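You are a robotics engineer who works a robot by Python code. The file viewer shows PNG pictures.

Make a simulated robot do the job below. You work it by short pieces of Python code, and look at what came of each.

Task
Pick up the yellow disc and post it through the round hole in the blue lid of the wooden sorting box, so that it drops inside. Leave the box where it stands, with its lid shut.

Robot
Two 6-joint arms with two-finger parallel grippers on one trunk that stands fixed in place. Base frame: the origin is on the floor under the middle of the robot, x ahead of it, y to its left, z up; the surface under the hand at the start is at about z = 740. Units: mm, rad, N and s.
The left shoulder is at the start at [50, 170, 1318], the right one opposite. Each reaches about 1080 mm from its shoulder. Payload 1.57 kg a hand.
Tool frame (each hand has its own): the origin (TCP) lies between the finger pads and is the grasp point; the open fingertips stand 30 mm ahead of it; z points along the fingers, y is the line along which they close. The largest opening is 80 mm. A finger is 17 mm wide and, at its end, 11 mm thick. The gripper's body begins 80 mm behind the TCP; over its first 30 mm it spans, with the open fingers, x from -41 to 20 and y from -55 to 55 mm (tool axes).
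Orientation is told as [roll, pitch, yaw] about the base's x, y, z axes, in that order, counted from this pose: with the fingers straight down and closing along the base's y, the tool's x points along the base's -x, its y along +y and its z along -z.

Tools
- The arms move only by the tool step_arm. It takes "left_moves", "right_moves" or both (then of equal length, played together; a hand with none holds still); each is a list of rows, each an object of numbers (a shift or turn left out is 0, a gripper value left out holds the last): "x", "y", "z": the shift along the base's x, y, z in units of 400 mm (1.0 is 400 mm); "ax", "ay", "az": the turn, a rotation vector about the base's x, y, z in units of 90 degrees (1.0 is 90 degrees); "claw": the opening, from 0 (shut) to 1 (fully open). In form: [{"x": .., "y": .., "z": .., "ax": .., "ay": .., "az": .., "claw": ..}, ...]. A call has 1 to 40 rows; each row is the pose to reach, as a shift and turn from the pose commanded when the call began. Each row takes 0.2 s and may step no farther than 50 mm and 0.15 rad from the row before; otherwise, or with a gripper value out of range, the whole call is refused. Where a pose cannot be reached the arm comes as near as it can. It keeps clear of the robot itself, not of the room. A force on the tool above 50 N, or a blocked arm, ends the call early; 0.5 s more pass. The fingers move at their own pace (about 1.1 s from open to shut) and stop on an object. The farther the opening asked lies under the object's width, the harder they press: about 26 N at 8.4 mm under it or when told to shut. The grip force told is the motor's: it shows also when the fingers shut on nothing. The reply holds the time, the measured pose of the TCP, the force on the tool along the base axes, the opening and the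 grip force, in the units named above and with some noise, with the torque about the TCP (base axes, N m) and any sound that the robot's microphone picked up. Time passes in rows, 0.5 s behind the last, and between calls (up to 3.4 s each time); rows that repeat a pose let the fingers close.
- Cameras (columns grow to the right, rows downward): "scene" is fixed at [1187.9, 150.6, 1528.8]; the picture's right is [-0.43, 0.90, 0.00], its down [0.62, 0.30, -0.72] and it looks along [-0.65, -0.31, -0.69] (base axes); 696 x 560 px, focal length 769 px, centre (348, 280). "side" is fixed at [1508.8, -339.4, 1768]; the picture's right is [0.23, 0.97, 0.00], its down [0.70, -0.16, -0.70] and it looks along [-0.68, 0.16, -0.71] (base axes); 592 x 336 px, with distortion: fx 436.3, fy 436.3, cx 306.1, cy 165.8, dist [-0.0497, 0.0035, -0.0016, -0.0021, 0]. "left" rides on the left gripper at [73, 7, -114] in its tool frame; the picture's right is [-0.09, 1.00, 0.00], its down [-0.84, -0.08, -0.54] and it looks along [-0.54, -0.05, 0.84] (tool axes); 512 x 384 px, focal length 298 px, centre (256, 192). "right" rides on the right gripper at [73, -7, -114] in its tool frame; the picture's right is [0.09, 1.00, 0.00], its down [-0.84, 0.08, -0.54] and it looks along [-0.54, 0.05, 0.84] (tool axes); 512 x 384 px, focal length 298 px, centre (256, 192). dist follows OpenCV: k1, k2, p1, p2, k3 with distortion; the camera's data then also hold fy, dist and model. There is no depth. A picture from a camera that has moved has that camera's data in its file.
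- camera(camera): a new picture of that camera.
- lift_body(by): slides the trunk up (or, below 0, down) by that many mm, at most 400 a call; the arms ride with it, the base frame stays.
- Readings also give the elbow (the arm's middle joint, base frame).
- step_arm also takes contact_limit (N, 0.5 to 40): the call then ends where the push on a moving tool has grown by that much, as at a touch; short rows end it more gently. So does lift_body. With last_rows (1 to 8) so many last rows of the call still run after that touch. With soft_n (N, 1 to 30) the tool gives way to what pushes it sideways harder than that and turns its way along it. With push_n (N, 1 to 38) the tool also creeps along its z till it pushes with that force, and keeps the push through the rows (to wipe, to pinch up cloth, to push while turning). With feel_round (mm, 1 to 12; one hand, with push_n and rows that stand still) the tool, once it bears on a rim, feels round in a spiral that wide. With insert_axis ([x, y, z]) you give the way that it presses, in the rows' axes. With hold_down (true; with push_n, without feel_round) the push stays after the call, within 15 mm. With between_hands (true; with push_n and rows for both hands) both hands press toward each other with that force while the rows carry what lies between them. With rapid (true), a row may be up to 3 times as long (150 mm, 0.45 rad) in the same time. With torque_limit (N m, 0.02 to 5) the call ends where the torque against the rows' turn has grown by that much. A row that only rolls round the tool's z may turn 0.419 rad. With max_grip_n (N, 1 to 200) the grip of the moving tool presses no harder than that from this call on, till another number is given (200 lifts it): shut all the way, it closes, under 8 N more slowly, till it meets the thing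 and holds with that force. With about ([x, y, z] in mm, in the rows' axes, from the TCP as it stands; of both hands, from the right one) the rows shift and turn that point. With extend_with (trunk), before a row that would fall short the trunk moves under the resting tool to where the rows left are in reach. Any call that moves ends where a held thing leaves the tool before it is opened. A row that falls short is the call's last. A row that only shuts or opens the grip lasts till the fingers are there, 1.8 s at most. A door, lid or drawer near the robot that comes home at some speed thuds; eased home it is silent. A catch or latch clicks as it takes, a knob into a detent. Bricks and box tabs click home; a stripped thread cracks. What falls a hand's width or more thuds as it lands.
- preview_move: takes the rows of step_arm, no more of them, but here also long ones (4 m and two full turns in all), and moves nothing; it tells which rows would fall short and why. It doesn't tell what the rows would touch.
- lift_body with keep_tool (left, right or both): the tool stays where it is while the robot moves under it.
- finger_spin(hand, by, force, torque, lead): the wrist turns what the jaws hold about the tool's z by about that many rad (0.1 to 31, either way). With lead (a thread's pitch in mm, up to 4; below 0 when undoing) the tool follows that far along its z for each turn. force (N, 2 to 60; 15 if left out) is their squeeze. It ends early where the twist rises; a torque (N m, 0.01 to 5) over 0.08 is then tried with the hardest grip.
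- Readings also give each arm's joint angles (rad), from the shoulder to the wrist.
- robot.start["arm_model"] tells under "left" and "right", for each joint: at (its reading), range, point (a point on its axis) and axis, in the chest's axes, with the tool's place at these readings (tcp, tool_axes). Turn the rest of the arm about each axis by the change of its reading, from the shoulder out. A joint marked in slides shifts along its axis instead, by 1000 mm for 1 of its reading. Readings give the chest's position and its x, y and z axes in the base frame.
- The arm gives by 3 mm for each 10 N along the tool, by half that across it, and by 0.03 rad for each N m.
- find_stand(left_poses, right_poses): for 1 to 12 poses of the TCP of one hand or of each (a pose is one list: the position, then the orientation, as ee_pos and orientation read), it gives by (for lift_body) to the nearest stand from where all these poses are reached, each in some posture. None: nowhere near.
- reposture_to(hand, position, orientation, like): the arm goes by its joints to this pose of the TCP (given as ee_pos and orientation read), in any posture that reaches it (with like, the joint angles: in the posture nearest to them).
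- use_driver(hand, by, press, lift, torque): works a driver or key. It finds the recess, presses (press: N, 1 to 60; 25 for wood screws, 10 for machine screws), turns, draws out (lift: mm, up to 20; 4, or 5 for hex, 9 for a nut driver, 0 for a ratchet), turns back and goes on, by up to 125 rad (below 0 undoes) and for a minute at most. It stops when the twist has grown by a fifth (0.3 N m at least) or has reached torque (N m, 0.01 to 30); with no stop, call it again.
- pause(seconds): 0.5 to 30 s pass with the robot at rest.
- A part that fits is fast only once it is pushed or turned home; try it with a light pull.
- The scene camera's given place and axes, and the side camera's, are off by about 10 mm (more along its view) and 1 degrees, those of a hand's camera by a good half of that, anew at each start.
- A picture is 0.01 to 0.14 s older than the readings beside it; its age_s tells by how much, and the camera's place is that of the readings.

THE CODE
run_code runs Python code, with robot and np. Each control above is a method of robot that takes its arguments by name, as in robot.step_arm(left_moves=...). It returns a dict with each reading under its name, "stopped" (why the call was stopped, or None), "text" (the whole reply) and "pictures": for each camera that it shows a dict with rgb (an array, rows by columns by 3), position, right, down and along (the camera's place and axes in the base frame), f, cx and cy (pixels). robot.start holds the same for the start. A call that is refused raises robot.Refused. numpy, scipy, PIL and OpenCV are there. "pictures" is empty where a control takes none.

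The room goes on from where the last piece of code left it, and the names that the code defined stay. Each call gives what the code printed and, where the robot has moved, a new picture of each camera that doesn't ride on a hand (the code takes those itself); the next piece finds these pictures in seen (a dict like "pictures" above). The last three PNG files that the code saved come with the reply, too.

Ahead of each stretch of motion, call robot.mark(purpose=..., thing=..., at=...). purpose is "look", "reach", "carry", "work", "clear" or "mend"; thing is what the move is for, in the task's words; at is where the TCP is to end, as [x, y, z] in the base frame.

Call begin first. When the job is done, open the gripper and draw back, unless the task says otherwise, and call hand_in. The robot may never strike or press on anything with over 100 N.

Request:
begin()

```text
The code runs in /workdir/runs/start0.
t: 0.0
left_ee_pos: [793.3, 169.4, 1098.1]
left_orientation: [0.001, -0.001, 0.0]
left_ft_force: [0.3, 0.0, 0.2]
left_moment: [-0.01, 0.0, -0.02]
left_width: 80.0
left_grip_force: 0.0
left_joint angles: [0.0, 0.0, 0.159, 0.185, 0.0, -1.571, 0.0]
left_elbow: [694.3, 170.3, 1316.0]
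right_ee_pos: [567.9, -472.5, 1097.8]
right_orientation: [-0.002, 0.001, -0.002]
right_ft_force: [0.2, 0.2, 0.4]
right_moment: [0.02, -0.01, -0.01]
right_width: 80.1
right_grip_force: 0.1
right_joint angles: [0.529, 0.0, 0.099, 0.099, -0.002, -1.569, -0.529]
right_elbow: [479.2, -422.3, 1317.8]
trunk travel left (down, up): [-823.0, 147.0]
chest position: [0.7, 0.0, 1317.5]
chest axes: [[1.0, 0.0, -0.0006], [0.0, 1.0, 0.0004], [0.0006, -0.0004, 1.0]]
at 0 s; pictures: scene, side
```

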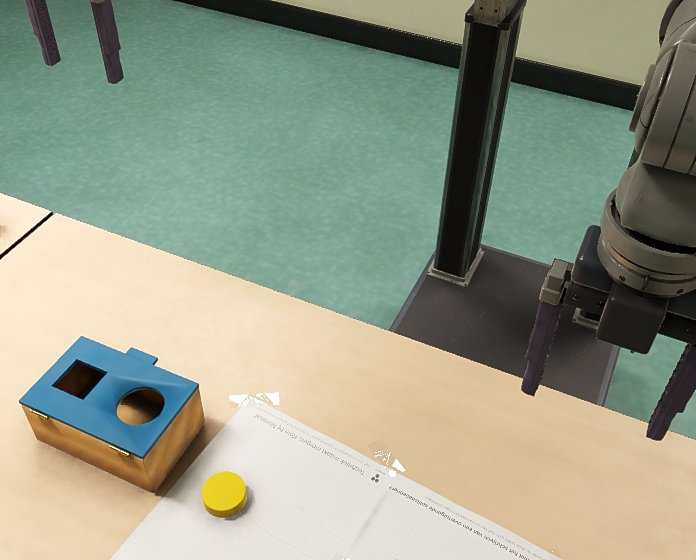

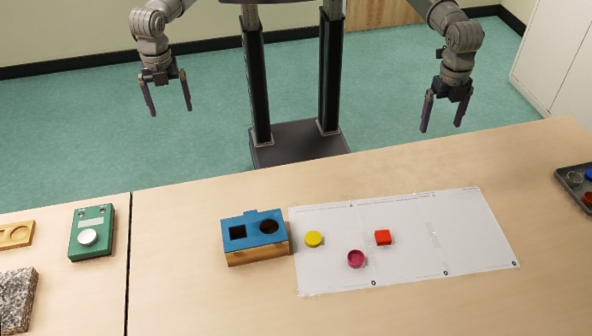

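```python
from PIL import Image
import cv2
s=robot.start
print(s.keys())
for k,p in s['pictures'].items():
    print(k,{a:b for a,b in p.items() if a!='rgb'})
print(s['arm_model'])
P={}
for c in ['scene','side','left','right']:
    r=robot.camera(camera=c); P[c]=r['pictures'][c]
    print(c,{a:b for a,b in P[c].items() if a!='rgb'})
Image.fromarray(P['scene']['rgb']).crop((0,320,280,540)).resize((1400,1100),Image.BICUBIC).save('a.png')
Image.fromarray(P['side']['rgb']).crop((205,190,405,290)).resize((1400,700),Image.BICUBIC).save('b.png')
Image.fromarray(np.hstack([P['left']['rgb'],P['right']['rgb']])).save('c.png')
```

```text
dict_keys(['stopped', 'text', 't', 'left_ee_pos', 'left_orientation', 'left_ft_force', 'left_moment', 'left_width', 'left_grip_force', 'left_joint angles', 'left_elbow', 'right_ee_pos', 'right_orientation', 'right_ft_force', 'right_moment', 'right_width', 'right_grip_force', 'right_joint angles', 'right_elbow', 'trunk travel left (down, up)', 'chest position', 'chest axes', 'pictures', 'arm_model'])
scene {'position': array([1187.9,  150.6, 1528.8]), 'right': array([-0.4301,  0.9028,  0.    ]), 'down': array([ 0.6229,  0.2967, -0.7238]), 'along': array([-0.6535, -0.3113, -0.69  ]), 'f': 769.3, 'cx': 348.0, 'cy': 280.0, 'age_s': 0.044}
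right {'position': array([ 495.6, -479.4, 1211.6]), 'right': array([-0.0894,  0.996 , -0.0014]), 'down': array([0.8365, 0.0759, 0.5427]), 'along': array([ 0.5406,  0.0474, -0.84  ]), 'f': 298.2, 'cx': 256.0, 'cy': 192.0, 'age_s': 0.023}
left {'position': array([ 719.1,  176.7, 1210.1]), 'right': array([ 9.170e-02,  9.958e-01, -1.000e-04]), 'down': array([ 0.8361, -0.0769,  0.5432]), 'along': array([ 0.5409, -0.0499, -0.8397]), 'f': 298.2, 'cx': 256.0, 'cy': 192.0, 'age_s': 0.046}
side {'position': array([1508.8, -339.4, 1768. ]), 'right': array([0.2298, 0.9732, 0.    ]), 'down': array([ 0.6958, -0.1643, -0.6992]), 'along': array([-0.6805,  0.1607, -0.7149]), 'f': 436.3, 'cx': 306.1, 'cy': 165.8, 'fy': 436.3, 'dist': array([-0.0497,  0.0035, -0.0016, -0.0021,  0.    ]), 'model': 'radial', 'age_s': 0.05}
{'left': {'at': [0.0, 0.0, 0.15813, 0.18448, 0.0, -1.5708, 0.0], 'range': [[-1.8675, 1.8675], [0.0, 0.0], [0.0, 0.24435], [0.0, 0.24435], [-2.86234, 2.86234], [-2.00713, 2.00713], [-3.00197, 3.00197]], 'point': [[49.2, 170.5, -109.4], [49.2, 170.6, 0.6], [487.3, 170.6, 0.9], [691.7, 170.6, 1.1], [691.7, 170.6, 1.1], [791.7, 170.6, 1.1], [791.8, 170.5, -63.9]], 'axis': [[-0.0006, 0.0004, 1.0], [0.0, 0.0, 0.0], [1.0, 0.0, 0.0006], [1.0, 0.0, 0.0006], [-1.0, 0.0, -0.0006], [0.0, -1.0, 0.0004], [-0.0006, 0.0004, 1.0]], 'slides': [False, False, True, True, False, False, False], 'tcp': [791.8, 170.5, -218.9], 'tool_axes': [[-1.0, 0.0, -0.0006], [0.0, 1.0, -0.0004], [0.0006, -0.0004, -1.0]]}, 'right': {'at': [0.52883, 0.0, 0.09983, 0.09983, -0.00122, -1.56905, -0.52796], 'range': [[-1.8675, 1.8675], [0.0, 0.0], [0.0, 0.24435], [0.0, 0.24435], [-2.86234, 2.86234], [-2.00713, 2.00713], [-3.00197, 3.00197]], 'point': [[49.2, -169.5, -109.2], [49.2, -169.4, 0.8], [377.1, -361.1, 1.1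], [480.6, -421.6, 1.2], [480.6, -421.6, 1.2], [567.0, -472.1, 1.2], [567.1, -472.2, -63.8]], 'axis': [[0.0006, -0.0004, -1.0], [0.0, 0.0, 0.0], [0.8634, -0.5046, 0.0008], [0.8634, -0.5046, 0.0008], [0.8634, -0.5046, 0.0008], [-0.5046, -0.8634, 0.0012], [0.0016, -0.0024, -1.0]], 'slides': [False, False, True, True, False, False, False], 'tcp': [567.3, -472.6, -218.8], 'tool_axes': [[-1.0, 0.0009, -0.0016], [0.0009, 1.0, -0.0024], [0.0016, -0.0024, -1.0]]}}
scene {'position': array([1187.9,  150.6, 1528.8]), 'right': array([-0.4301,  0.9028,  0.    ]), 'down': array([ 0.6229,  0.2967, -0.7238]), 'along': array([-0.6535, -0.3113, -0.69  ]), 'f': 769.3, 'cx': 348.0, 'cy': 280.0, 'age_s': 0.044}
side {'position': array([1508.8, -339.4, 1768. ]), 'right': array([0.2298, 0.9732, 0.    ]), 'down': array([ 0.6958, -0.1643, -0.6992]), 'along': array([-0.6805,  0.1607, -0.7149]), 'f': 436.3, 'cx': 306.1, 'cy': 165.8, 'fy': 436.3, 'dist': array([-0.0497,  0.0035, -0.0016, -0.0021,  0.    ]), 'model': 'radial', 'age_s': 0.05}
left {'position': array([ 719.1,  176.7, 1210.1]), 'right': array([ 9.170e-02,  9.958e-01, -1.000e-04]), 'down': array([ 0.8361, -0.0769,  0.5432]), 'along': array([ 0.5409, -0.0499, -0.8397]), 'f': 298.2, 'cx': 256.0, 'cy': 192.0, 'age_s': 0.046}
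right {'position': array([ 495.6, -479.4, 1211.6]), 'right': array([-0.0894,  0.996 , -0.0014]), 'down': array([0.8365, 0.0759, 0.5427]), 'along': array([ 0.5406,  0.0474, -0.84  ]), 'f': 298.2, 'cx': 256.0, 'cy': 192.0, 'age_s': 0.023}
at 0 s; pictures: a.png, b.png, c.png
```

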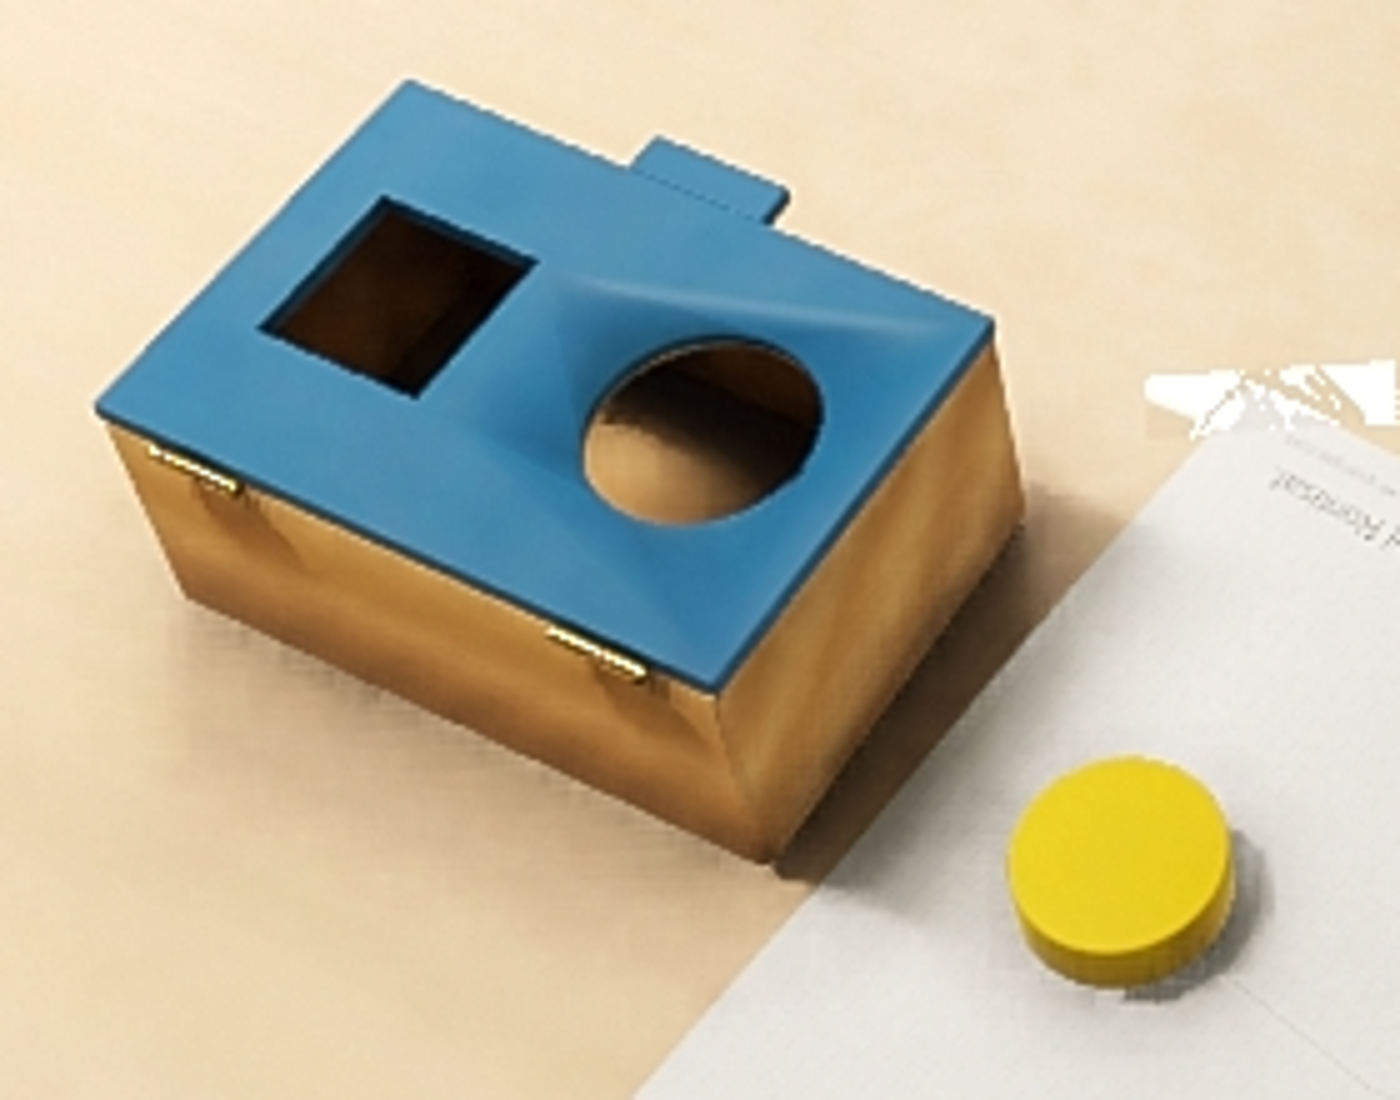

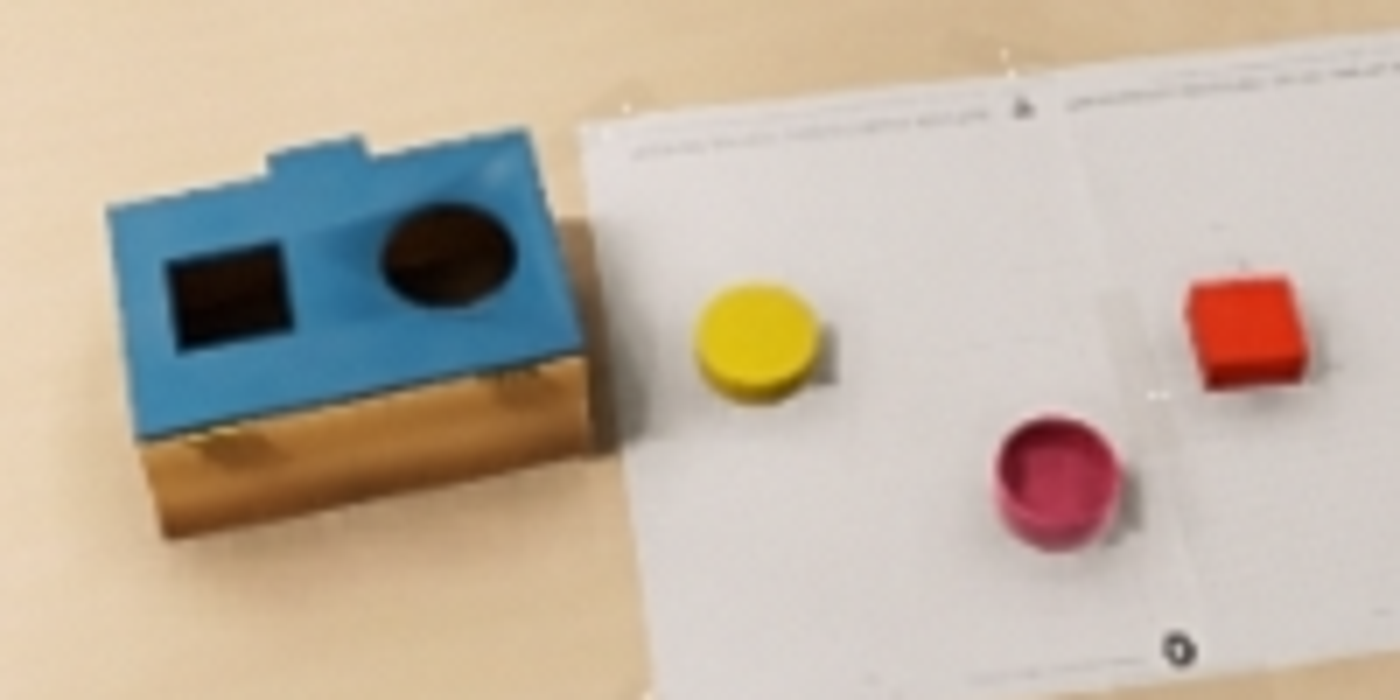

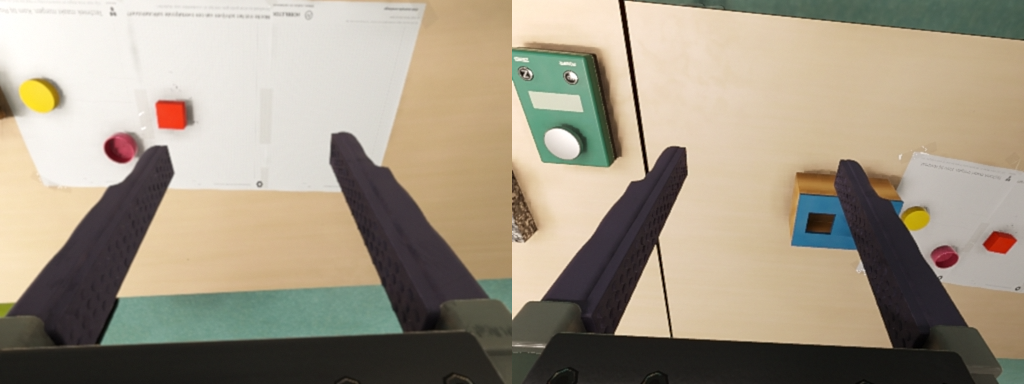

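```python
def ray(p,u,v):
    x=(u-p['cx'])/p['f']; y=(v-p['cy'])/p.get('fy',p['f'])
    if 'dist' in p:
        K=np.array([[p['f'],0,p['cx']],[0,p['fy'],p['cy']],[0,0,1]])
        x,y=cv2.undistortPoints(np.array([[[u,v]]],float),K,np.array(p['dist'],float))[0,0]
    d=p['along']+x*p['right']+y*p['down']
    return np.array(p['position'],float),d/np.linalg.norm(d)
def onz(p,u,v,z):
    o,d=ray(p,u,v); return o+d*(z-o[2])/d[2]
def tri(rs):
    A=np.zeros((3,3));b=np.zeros(3)
    for o,d in rs:
        M=np.eye(3)-np.outer(d,d);A+=M;b+=M@o
    X=np.linalg.solve(A,b)
    return X,[round(float(np.linalg.norm(np.cross(X-o,d))),1) for o,d in rs]
def proj(p,X):
    v=np.array(X,float)-p['position']
    z=v@p['along']; x=v@p['right']/z;y=v@p['down']/z
    if 'dist' in p:
        k1,k2,p1,p2,k3=p['dist'];r2=x*x+y*y;k=1+k1*r2+k2*r2*r2
        x,y=x*k+2*p1*x*y+p2*(r2+2*x*x),y*k+p1*(r2+2*y*y)+2*p2*x*y
    return np.array([p['cx']+p['f']*x,p['cy']+p['f']*y]).T
np.set_printoptions(precision=2,suppress=True)
sc=lambda x,y:(x/5,320+y/5)
sd=lambda x,y:(205+x/7,190+y/7)
pts={'disc':((1120,853),(757,336)),'hole':((703,430),(448,255)),
'c1':((408,78),(107,208)),'c2':((995,318),(527,128)),'c3':((716,686),(584,348)),'c4':((96,405),(138,437)),
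'b3':((770,864),(587,450)),'b4':((188,598),(165,540))}
for k,(a,b) in pts.items():
    print(k,*tri([ray(P['scene'],*sc(*a)),ray(P['side'],*sd(*b))]))
print(tri([ray(P['left'],38,95),ray(P['right'],916-512,219)]))
print(tri([ray(P['left'],38,95),ray(P['right'],916-512,219),ray(P['scene'],*sc(1120,853)),ray(P['side'],*sd(757,336))]))
for z in (755,):
    a=onz(P['scene'],*sc(1008,868),z);b=onz(P['scene'],*sc(1232,842),z);print(np.linalg.norm(a-b))
for z in (820,):
    a=onz(P['scene'],*sc(582,450),z);b=onz(P['scene'],*sc(825,410),z);print(np.linalg.norm(a-b))
Image.fromarray(P['right']['rgb']).crop((260,140,512,300)).resize((1260,800),Image.BICUBIC).save('a.png')
```

```text
disc [ 843.1  -163.14  785.2 ] [1.5, 1.5]
hole [ 820.73 -277.12  844.02] [1.5, 1.5]
c1 [ 770.77 -399.14  848.52] [3.5, 3.5]
c2 [ 766.72 -236.82  843.2 ] [1.9, 1.9]
c3 [ 872.32 -235.98  842.19] [1.3, 1.3]
c4 [ 875.99 -398.37  848.11] [2.7, 2.7]
b3 [ 872.42 -236.54  773.83] [0.6, 0.6]
b4 [ 875.9  -397.63  777.08] [1.8, 1.8]
(array([ 816.04, -163.76,  756.53]), [7.3, 7.3])
(array([ 821.61, -165.3 ,  754.74]), [12.1, 3.5, 12.7, 8.3])
50.38198894215607
54.36635524119334
at 0 s; pictures: a.png
```

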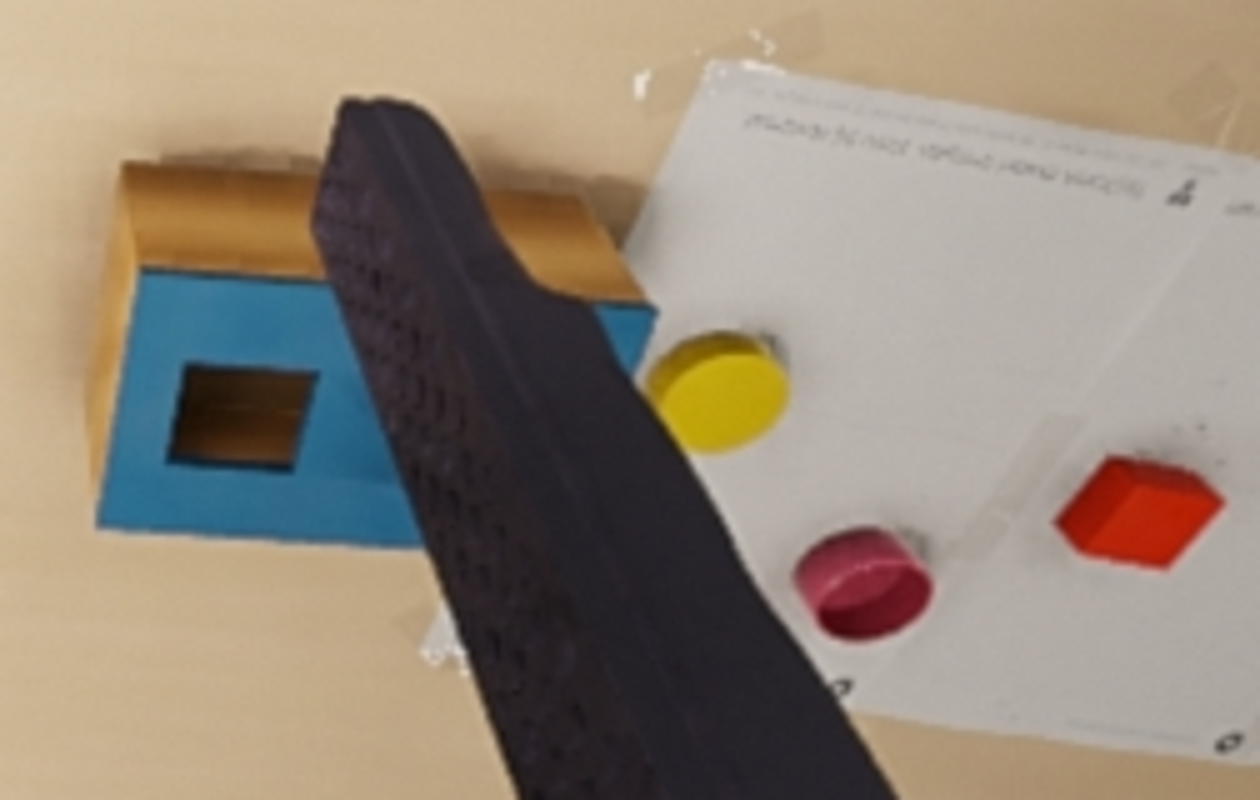

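```python
for rows in ([{'x':250/400,'y':307/400}],[{'x':250/400,'y':307/400,'z':-20/400}],[{'x':250/400,'y':307/400,'z':-60/400}],[{'x':250/400,'y':307/400,'z':-318/400}]):
    print(robot.preview_move(right_moves=rows)['text']);print('--')
print(robot.find_stand(right_poses=[[820,-165,780,0,0,0]])['text'])
print(robot.find_stand(right_poses=[[820,-165,780,0,0,0],[805,-280,870,0,0,0]])['text'])
Image.fromarray(P['left']['rgb']).resize((1536,1152),Image.BICUBIC).save('a.png')
Image.fromarray(P['side']['rgb']).resize((1776,1008),Image.BICUBIC).save('b.png')
Image.fromarray(P['scene']['rgb']).resize((1392,1120),Image.BICUBIC).save('c.png')
```

```text
every row is in reach
--
right hand would fall short: row 1 (row 1: the arm can't take that pose from this posture; short by 334.0 mm and 0.0 rad; no clear posture reaches the last pose from here; with extend_with the robot looks for a place from which the rows are in reach)
--
right hand would fall short: row 1 (row 1: the arm can't take that pose from this posture; short by 389.0 mm and 0.0 rad; no clear posture reaches the last pose from here; with extend_with the robot looks for a place from which the rows are in reach)
--
right hand would fall short: row 1 (row 1: the arm can't take that pose from this posture; short by 506.0 mm and 0.0 rad; no clear posture reaches the last pose from here; with extend_with the robot looks for a place from which the rows are in reach)
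--
by: None
by: None
at 0 s; pictures: scene, side, a.png, b.png, c.png
```

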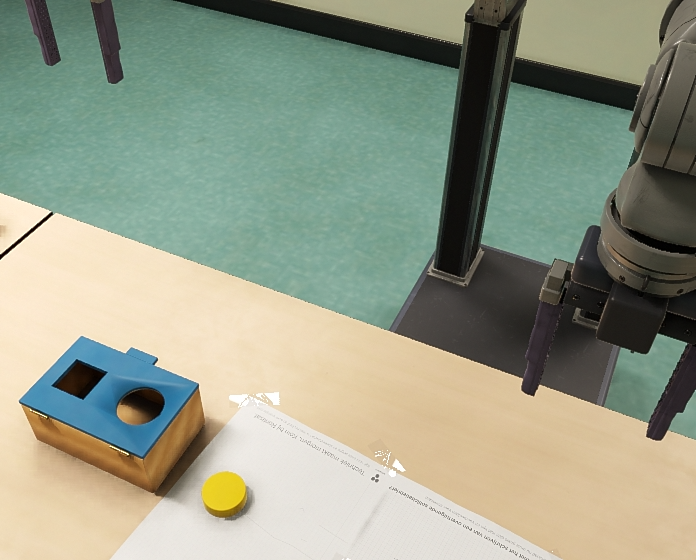

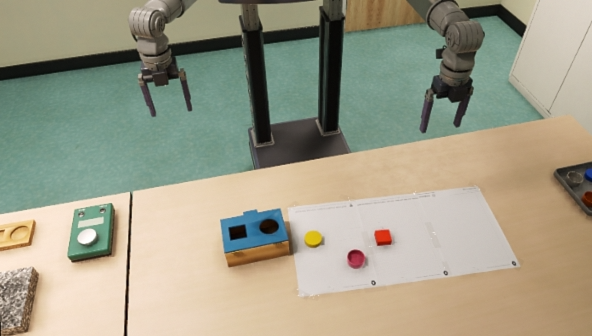

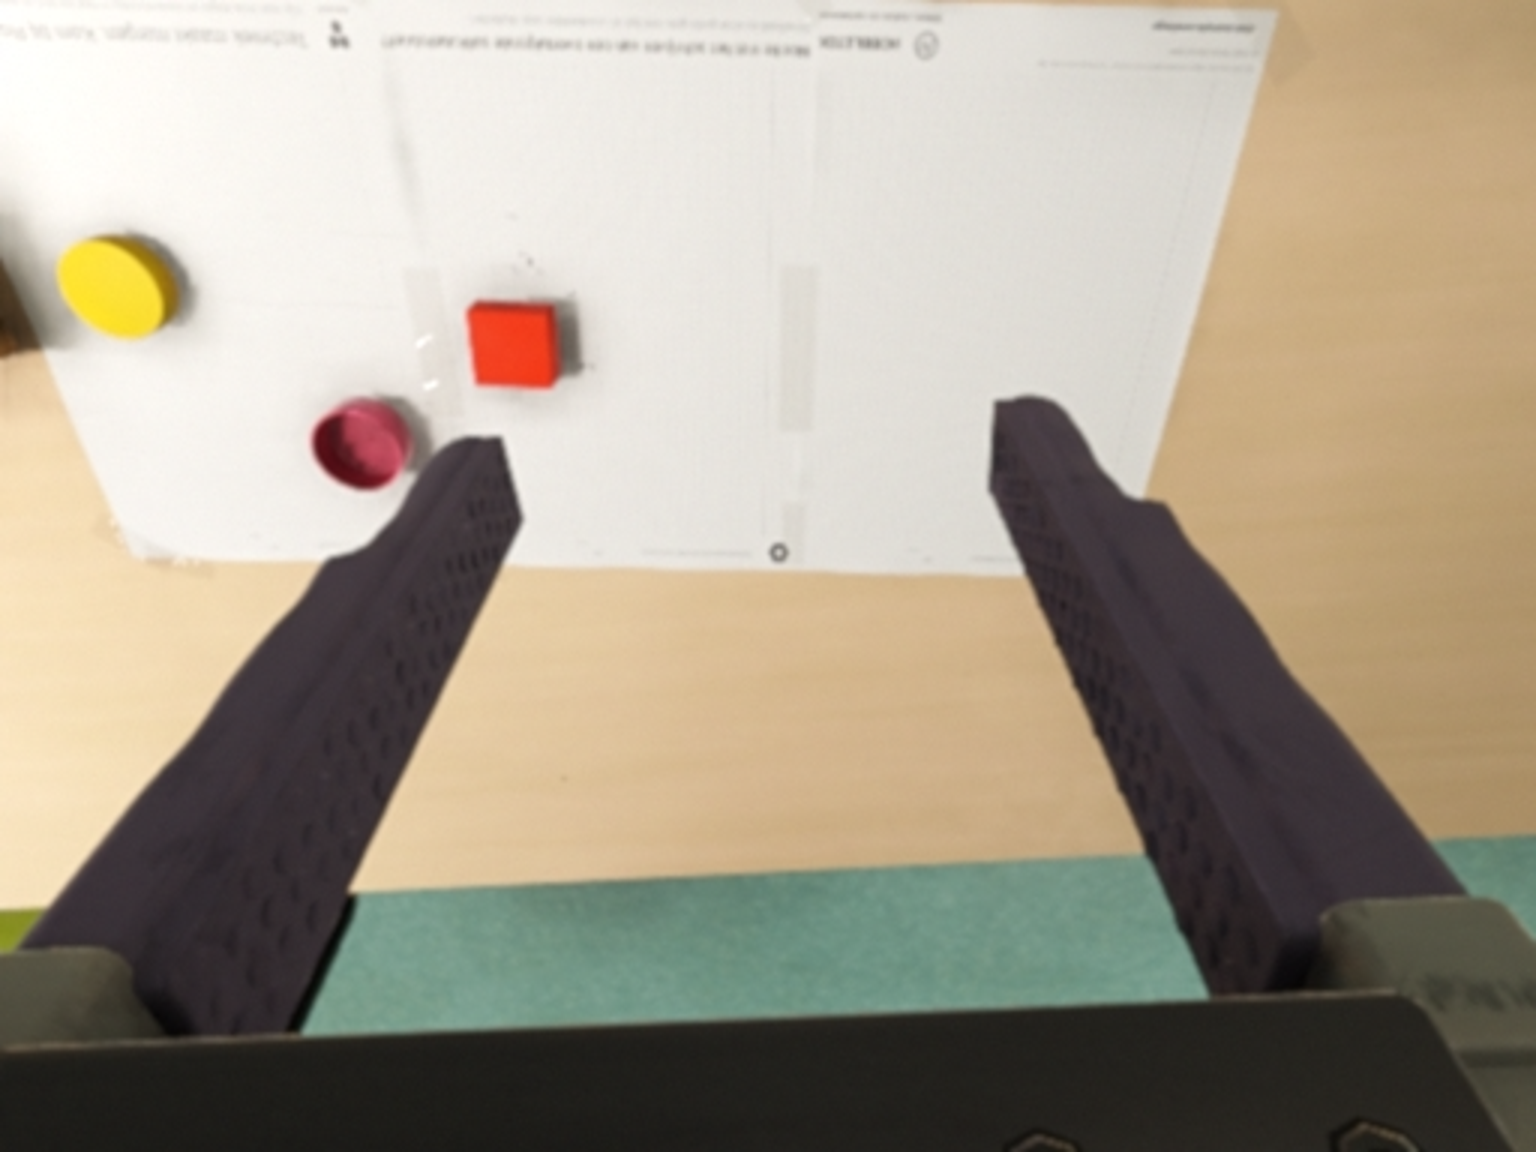

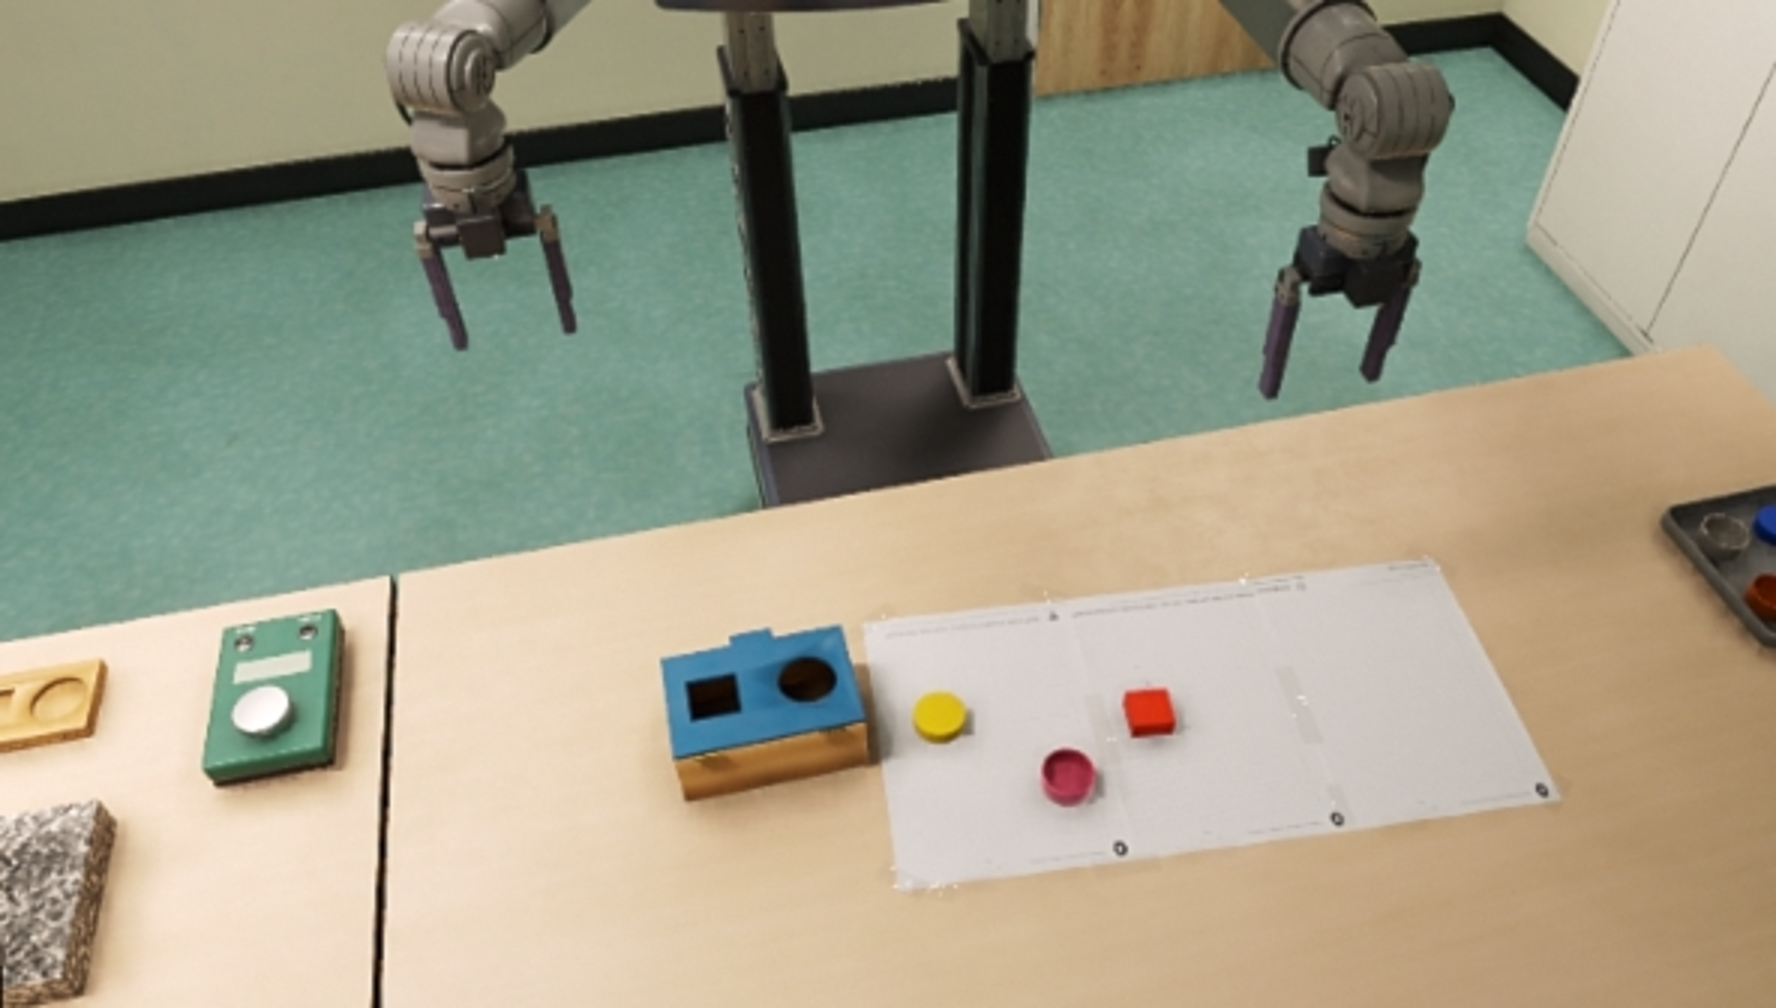

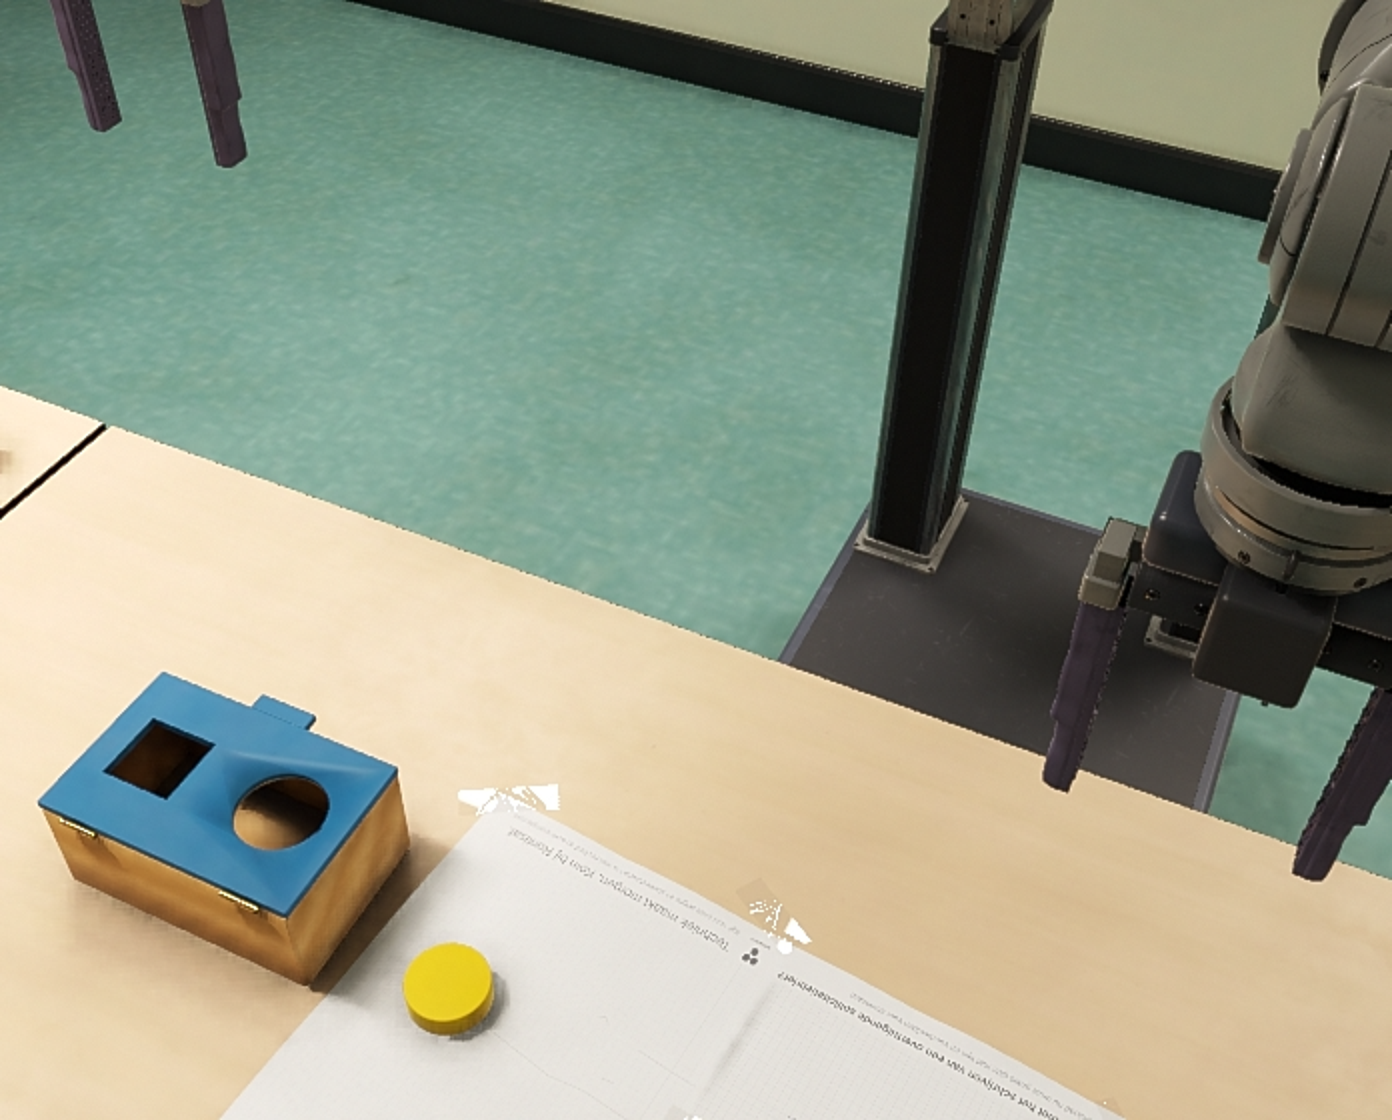

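```python
for dz in (-2,-5,-10,-20,-40,-300):
    print(dz,robot.preview_move(right_moves=[{'z':dz/400}])['text'][:200])
    print(dz,'both',robot.preview_move(right_moves=[{'z':dz/400}],left_moves=[{'z':dz/400}])['text'][:200])
for z in (1098,998,898,798,778,773,748):
    print(z,robot.find_stand(right_poses=[[820,-165,z,0,0,0]])['text'])
from scipy.optimize import least_squares
from scipy.spatial.transform import Rotation as Rot
def adj(p,d):
    q=dict(p);R=Rot.from_rotvec(d[3:]).as_matrix()
    q['position']=p['position']+d[:3]
    for k in('right','down','along'):q[k]=R@p[k]
    return q
rc=lambda x,y:(260+x/5,140+y/5)
S2=lambda x,y:(x/2,y/2); S3=lambda x,y:(x/3,y/3)
obs={}
for k,(a,b) in pts.items(): obs[k]={'scene':sc(*a),'side':sd(*b)}
obs['disc'].update(left=S3(112,288),right=rc(722,402))
obs['c1']['right']=rc(141,272);obs['c2']['right']=rc(657,312);obs['c4']['right']=rc(97,528)
obs['logo']={'scene':S2(751,957),'side':sd(1022,108),'right':rc(1181,390),'left':S3(339,36)}
obs['cube']={'side':sd(1246,320),'left':S3(512,347),'right':rc(1165,527)}
obs['cup']={'side':sd(1058,470),'left':S3(357,451),'right':rc(876,601)}
obs['o2']={'side':S3(1337,819),'left':S3(779,552)}
obs['pc']={'side':S3(1436,560),'left':S3(1277,10)}
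obs['tc']={'side':S3(394,575),'scene':S2(105,426),'right':(109,0)}
obs['sq1']={'scene':sc(383,196),'side':sd(165,262),'right':rc(185,365)}
obs['sq3']={'scene':sc(415,399),'side':sd(295,330),'right':rc(295,471)}
known={'lf1':([793.3,169.4-45,1068.1],{'scene':S2(1058,780),'side':S3(1270,391)}),
'lf2':([793.3,169.4+45,1068.1],{'scene':S2(1311,870),'side':S3(1371,374)}),
'rf1':([567.9,-472.5-45,1067.8],{'scene':S2(106,124),'side':S3(460,345)}),
'rf2':([567.9,-472.5+45,1067.8],{'scene':S2(231,160),'side':S3(569,329)})}
cams=['scene','side','left','right'];names=list(obs)
def res(x):
    C={c:adj(P[c],x[6*i:6*i+6]) for i,c in enumerate(cams)}
    r=[]
    for i,c in enumerate(cams):
        k=1 if i<2 else .55
        r+=list(x[6*i:6*i+3]/(8*k))+list(x[6*i+3:6*i+6]/(0.013*k))
    X=x[25:].reshape(-1,3)
    r.append((x[24]-740)/5)
    for n,p in zip(names,X):
        for c,uv in obs[n].items(): r+=list((proj(C[c],p)-uv)/0.6)
        if n in('logo','o2','pc','tc','b3','b4'): r.append((p[2]-x[24])/0.7)
    for n,(p,o) in known.items():
        for c,uv in o.items(): r+=list((proj(C[c],p)-uv)/1.5)
    return np.array(r)
x0=np.r_[np.zeros(24),740,np.concatenate([tri([ray(P[c],*uv) for c,uv in obs[n].items()])[0] for n in names])]
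o=least_squares(res,x0,loss='soft_l1',x_scale='jac')
print(o.cost,o.x[24]);print(o.x[:24].reshape(4,6)*[1,1,1,57.3,57.3,57.3])
for n,p in zip(names,o.x[25:].reshape(-1,3)):print(n,p)
C={c:adj(P[c],o.x[6*i:6*i+6]) for i,c in enumerate(cams)}
D0=o.x[:24].reshape(4,6).copy()
```

```text
-2 every row is in reach
-2 both every row is in reach
-5 right hand would fall short: row 1 (row 1: the arm can't take that pose from this posture; short by 5.0 mm and 0.0 rad; no clear posture reaches the last pose from here; with extend_with the robot loo
-5 both left hand would fall short: row 1 (row 1: the arm can't take that pose from this posture; short by 5.0 mm and 0.0 rad; no clear posture reaches the last pose from here; with extend_with the robot look
-10 right hand would fall short: row 1 (row 1: the arm can't take that pose from this posture; short by 10.0 mm and 0.0 rad; no clear posture reaches the last pose from here; with extend_with the robot lo
-10 both left hand would fall short: row 1 (row 1: the arm can't take that pose from this posture; short by 10.0 mm and 0.0 rad; no clear posture reaches the last pose from here; with extend_with the robot loo
-20 right hand would fall short: row 1 (row 1: the arm can't take that pose from this posture; short by 20.0 mm and 0.0 rad; no clear posture reaches the last pose from here; with extend_with the robot lo
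-20 both left hand would fall short: row 1 (row 1: the arm can't take that pose from this posture; short by 20.0 mm and 0.0 rad; no clear posture reaches the last pose from here; with extend_with the robot loo
-40 right hand would fall short: row 1 (row 1: the arm can't take that pose from this posture; short by 39.0 mm and 0.0 rad; no clear posture reaches the last pose from here; with extend_with the robot lo
-40 both left hand would fall short: row 1 (row 1: the arm can't take that pose from this posture; short by 39.0 mm and 0.0 rad; no clear posture reaches the last pose from here; with extend_with the robot loo
-300 right hand would fall short: row 1 (row 1: the arm can't take that pose from this posture; short by 299.0 mm and 0.0 rad; the last pose is in reach with the trunk moved by -300.0 mm; with extend_with 
-300 both left hand would fall short: row 1 (row 1: the arm can't take that pose from this posture; short by 299.0 mm and 0.0 rad; the last pose is in reach with the trunk moved by -300.0 mm; with extend_with t
1098 by: 0.0
998 by: -100.0
898 by: -200.0
798 by: -300.0
778 by: None
773 by: None
748 by: None
77.4580918985787 741.3736823683931
[[-12.38  -5.95  -6.73   1.18   0.07  -0.24]
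 [ -0.93   5.71   1.04  -0.41   0.14   0.03]
 [  4.54  -1.04  -2.93  -0.01   0.05   0.78]
 [ -3.68   3.28  -1.3   -0.06   0.26   0.17]]
disc [ 819.13 -159.68  755.41]
hole [ 796.88 -276.21  815.76]
c1 [ 742.51 -402.73  816.55]
c2 [ 741.96 -235.12  816.07]
c3 [ 850.21 -234.03  815.08]
c4 [ 851.2  -401.78  816.25]
b3 [ 849.11 -234.82  741.39]
b4 [ 850.76 -400.78  741.34]
logo [723.24 -16.92 741.42]
cube [861.35  34.34 761.89]
cup [911.74 -62.83 762.08]
o2 [1006.11  160.08  741.51]
pc [745.48 398.66 741.33]
tc [ 508.71 -671.01  741.28]
sq1 [ 775.68 -382.96  818.13]
sq3 [ 818.69 -338.35  816.93]
at 0 s; pictures: scene, side
```

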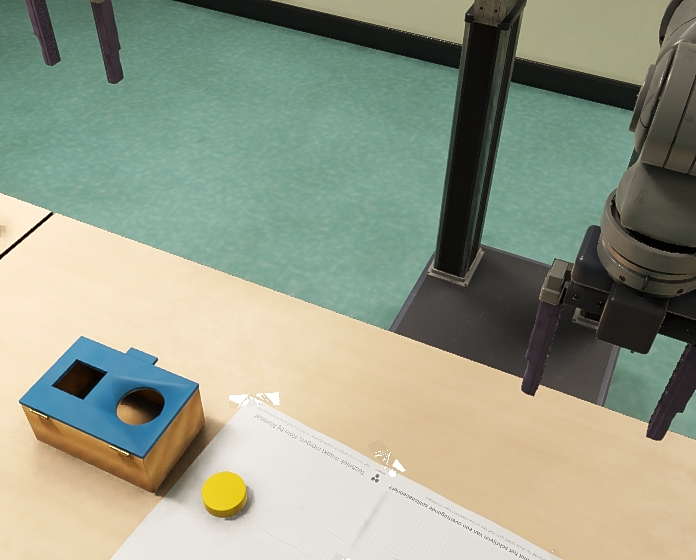

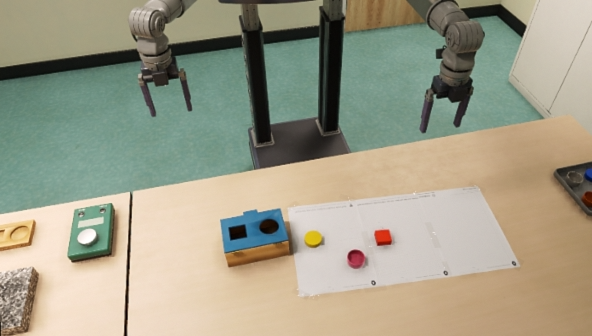

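```python
def line(d,n,claw=None):
    rows=[]
    for i in range(1,n+1):
        t=i/n;k=t*t*(3-2*t)
        r={'x':float(d[0]*k/400),'y':float(d[1]*k/400)}
        if len(d)>2:r['z']=float(d[2]*k/400)
        if claw is not None:r['claw']=claw
        rows.append(r)
    return rows
H=[dict(p=P['right'],ee=np.array(s['right_ee_pos']),o=np.array(s['right_orientation']))]
def snap(name='a.png'):
    r=robot.camera(camera='right');p=r['pictures']['right']
    H.append(dict(p=p,ee=r.get('right_ee_pos'),o=r.get('right_orientation')))
    Image.fromarray(p['rgb']).resize((1536,1152),Image.BICUBIC).save(name)
    print({a:b for a,b in p.items() if a!='rgb'},H[-1]['ee'],H[-1]['o'])
    return p
robot.mark(purpose='reach',thing='yellow disc',at=[819,-160,779])
r=robot.step_arm(right_moves=line([819-567.9,-160+472.5],13))
print(r['text'])
p=snap()
```

```text
t: 3.0
left_ee_pos: [793.6, 169.7, 1097.5]
left_orientation: [0.001, 0.001, 0.0]
left_ft_force: [0.1, 0.9, -0.1]
left_moment: [0.01, -0.01, 0.0]
left_width: 80.0
left_grip_force: 0.0
left_joint angles: [0.0, 0.0, 0.159, 0.185, 0.0, -1.571, 0.0]
left_elbow: [694.3, 170.3, 1316.0]
right_ee_pos: [819.7, -160.4, 1097.8]
right_orientation: [-0.002, 0.003, 0.0]
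right_ft_force: [0.5, -0.2, 0.5]
right_moment: [0.01, 0.0, -0.01]
right_width: 80.1
right_grip_force: 0.1
right_joint angles: [-0.014, 0.0, 0.185, 0.185, -0.002, -1.571, 0.014]
right_elbow: [719.0, -158.2, 1317.6]
right joints allow a turn about the tool's z of: [2.967, -2.967]
trunk travel left (down, up): [-823.0, 147.0]
chest position: [0.7, 0.7, 1317.2]
chest axes: [[1.0, 0.0, -0.001], [0.0, 1.0, 0.0], [0.001, 0.0, 1.0]]
{'position': array([ 747.5, -167.3, 1210.4]), 'right': array([-0.09,  1.  , -0.  ]), 'down': array([0.84, 0.08, 0.54]), 'along': array([ 0.54,  0.05, -0.84]), 'f': 298.2, 'cx': 256.0, 'cy': 192.0, 'age_s': 0.027} None None
at 3 s; pictures: scene, side, a.png
```

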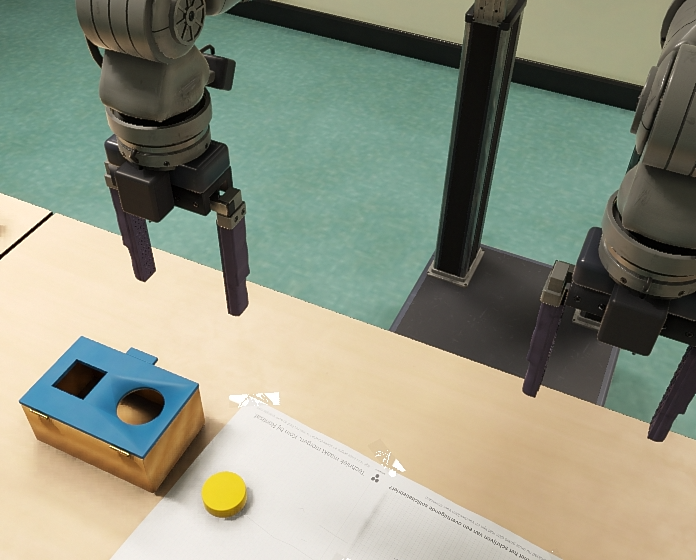

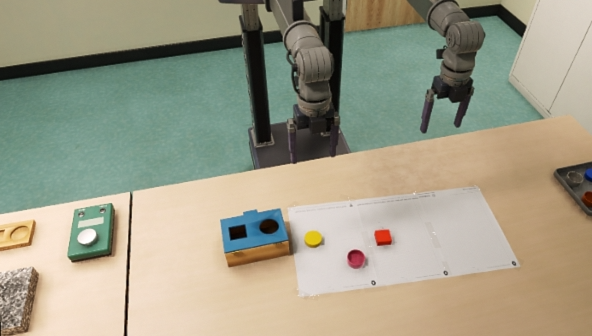

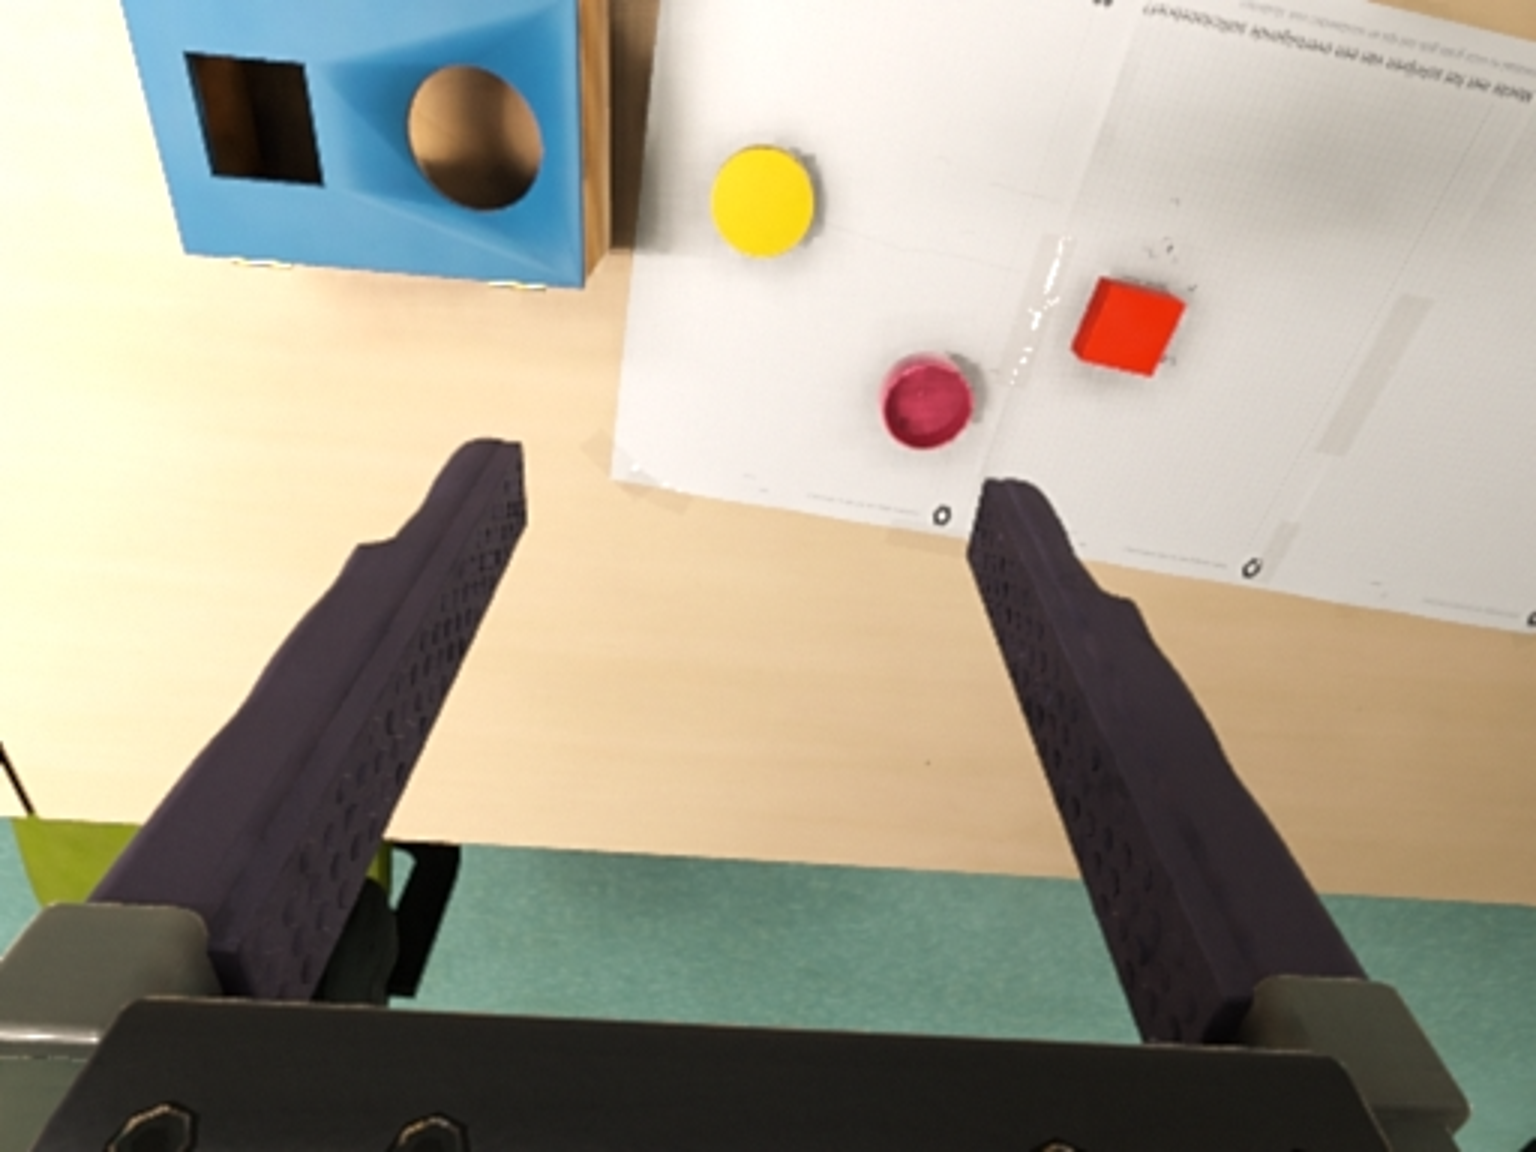

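```python
H[-1]['ee']=np.array(r['right_ee_pos']);H[-1]['o']=np.array(r['right_orientation'])
seen1=dict(seen)
q=adj(p,D0[3]);print(onz(q,763/3,203/3,756),onz(q,475/3,138/3,816))
ex1=[robot.camera(camera='right')['pictures']['right'] for i in range(6)]
print([e['position'] for e in ex1])
r=robot.lift_body(by=-220)
print(r['text'])
p=snap()
H[-1]['ee']=np.array(r['right_ee_pos']);H[-1]['o']=np.array(r['right_orientation'])
```

```text
[ 822.64 -160.6   756.  ] [ 798.83 -277.23  816.  ]
[array([ 747.5, -167.3, 1210.4]), array([ 747.5, -167.3, 1210.4]), array([ 747.5, -167.3, 1210.4]), array([ 747.5, -167.3, 1210.4]), array([ 747.5, -167.3, 1210.4]), array([ 747.5, -167.3, 1210.4])]
t: 5.9
left_ee_pos: [792.3, 170.1, 876.8]
left_orientation: [0.001, 0.001, 0.0]
left_ft_force: [0.0, 0.5, -0.2]
left_moment: [0.01, 0.0, -0.01]
left_width: 80.0
left_grip_force: 0.1
left_joint angles: [0.0, 0.0, 0.159, 0.185, 0.0, -1.571, 0.0]
left_elbow: [691.0, 172.9, 1097.6]
right_ee_pos: [818.5, -160.6, 877.0]
right_orientation: [-0.002, 0.001, -0.002]
right_ft_force: [0.0, -0.3, -0.4]
right_moment: [0.03, -0.01, -0.03]
right_width: 80.1
right_grip_force: 0.0
right_joint angles: [-0.012, 0.0, 0.185, 0.183, -0.002, -1.571, 0.014]
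right_elbow: [718.0, -159.6, 1095.6]
trunk travel left (down, up): [-603.0, 367.0]
chest position: [0.3, -0.2, 1097.5]
chest axes: [[1.0, 0.0, -0.001], [0.0, 1.0, 0.0], [0.001, 0.0, 1.0]]
{'position': array([ 746.6, -167.4,  991.5]), 'right': array([-0.09,  1.  , -0.  ]), 'down': array([0.84, 0.08, 0.54]), 'along': array([ 0.54,  0.05, -0.84]), 'f': 298.2, 'cx': 256.0, 'cy': 192.0, 'age_s': 0.035} None None
at 6 s; pictures: scene, side, a.png
```

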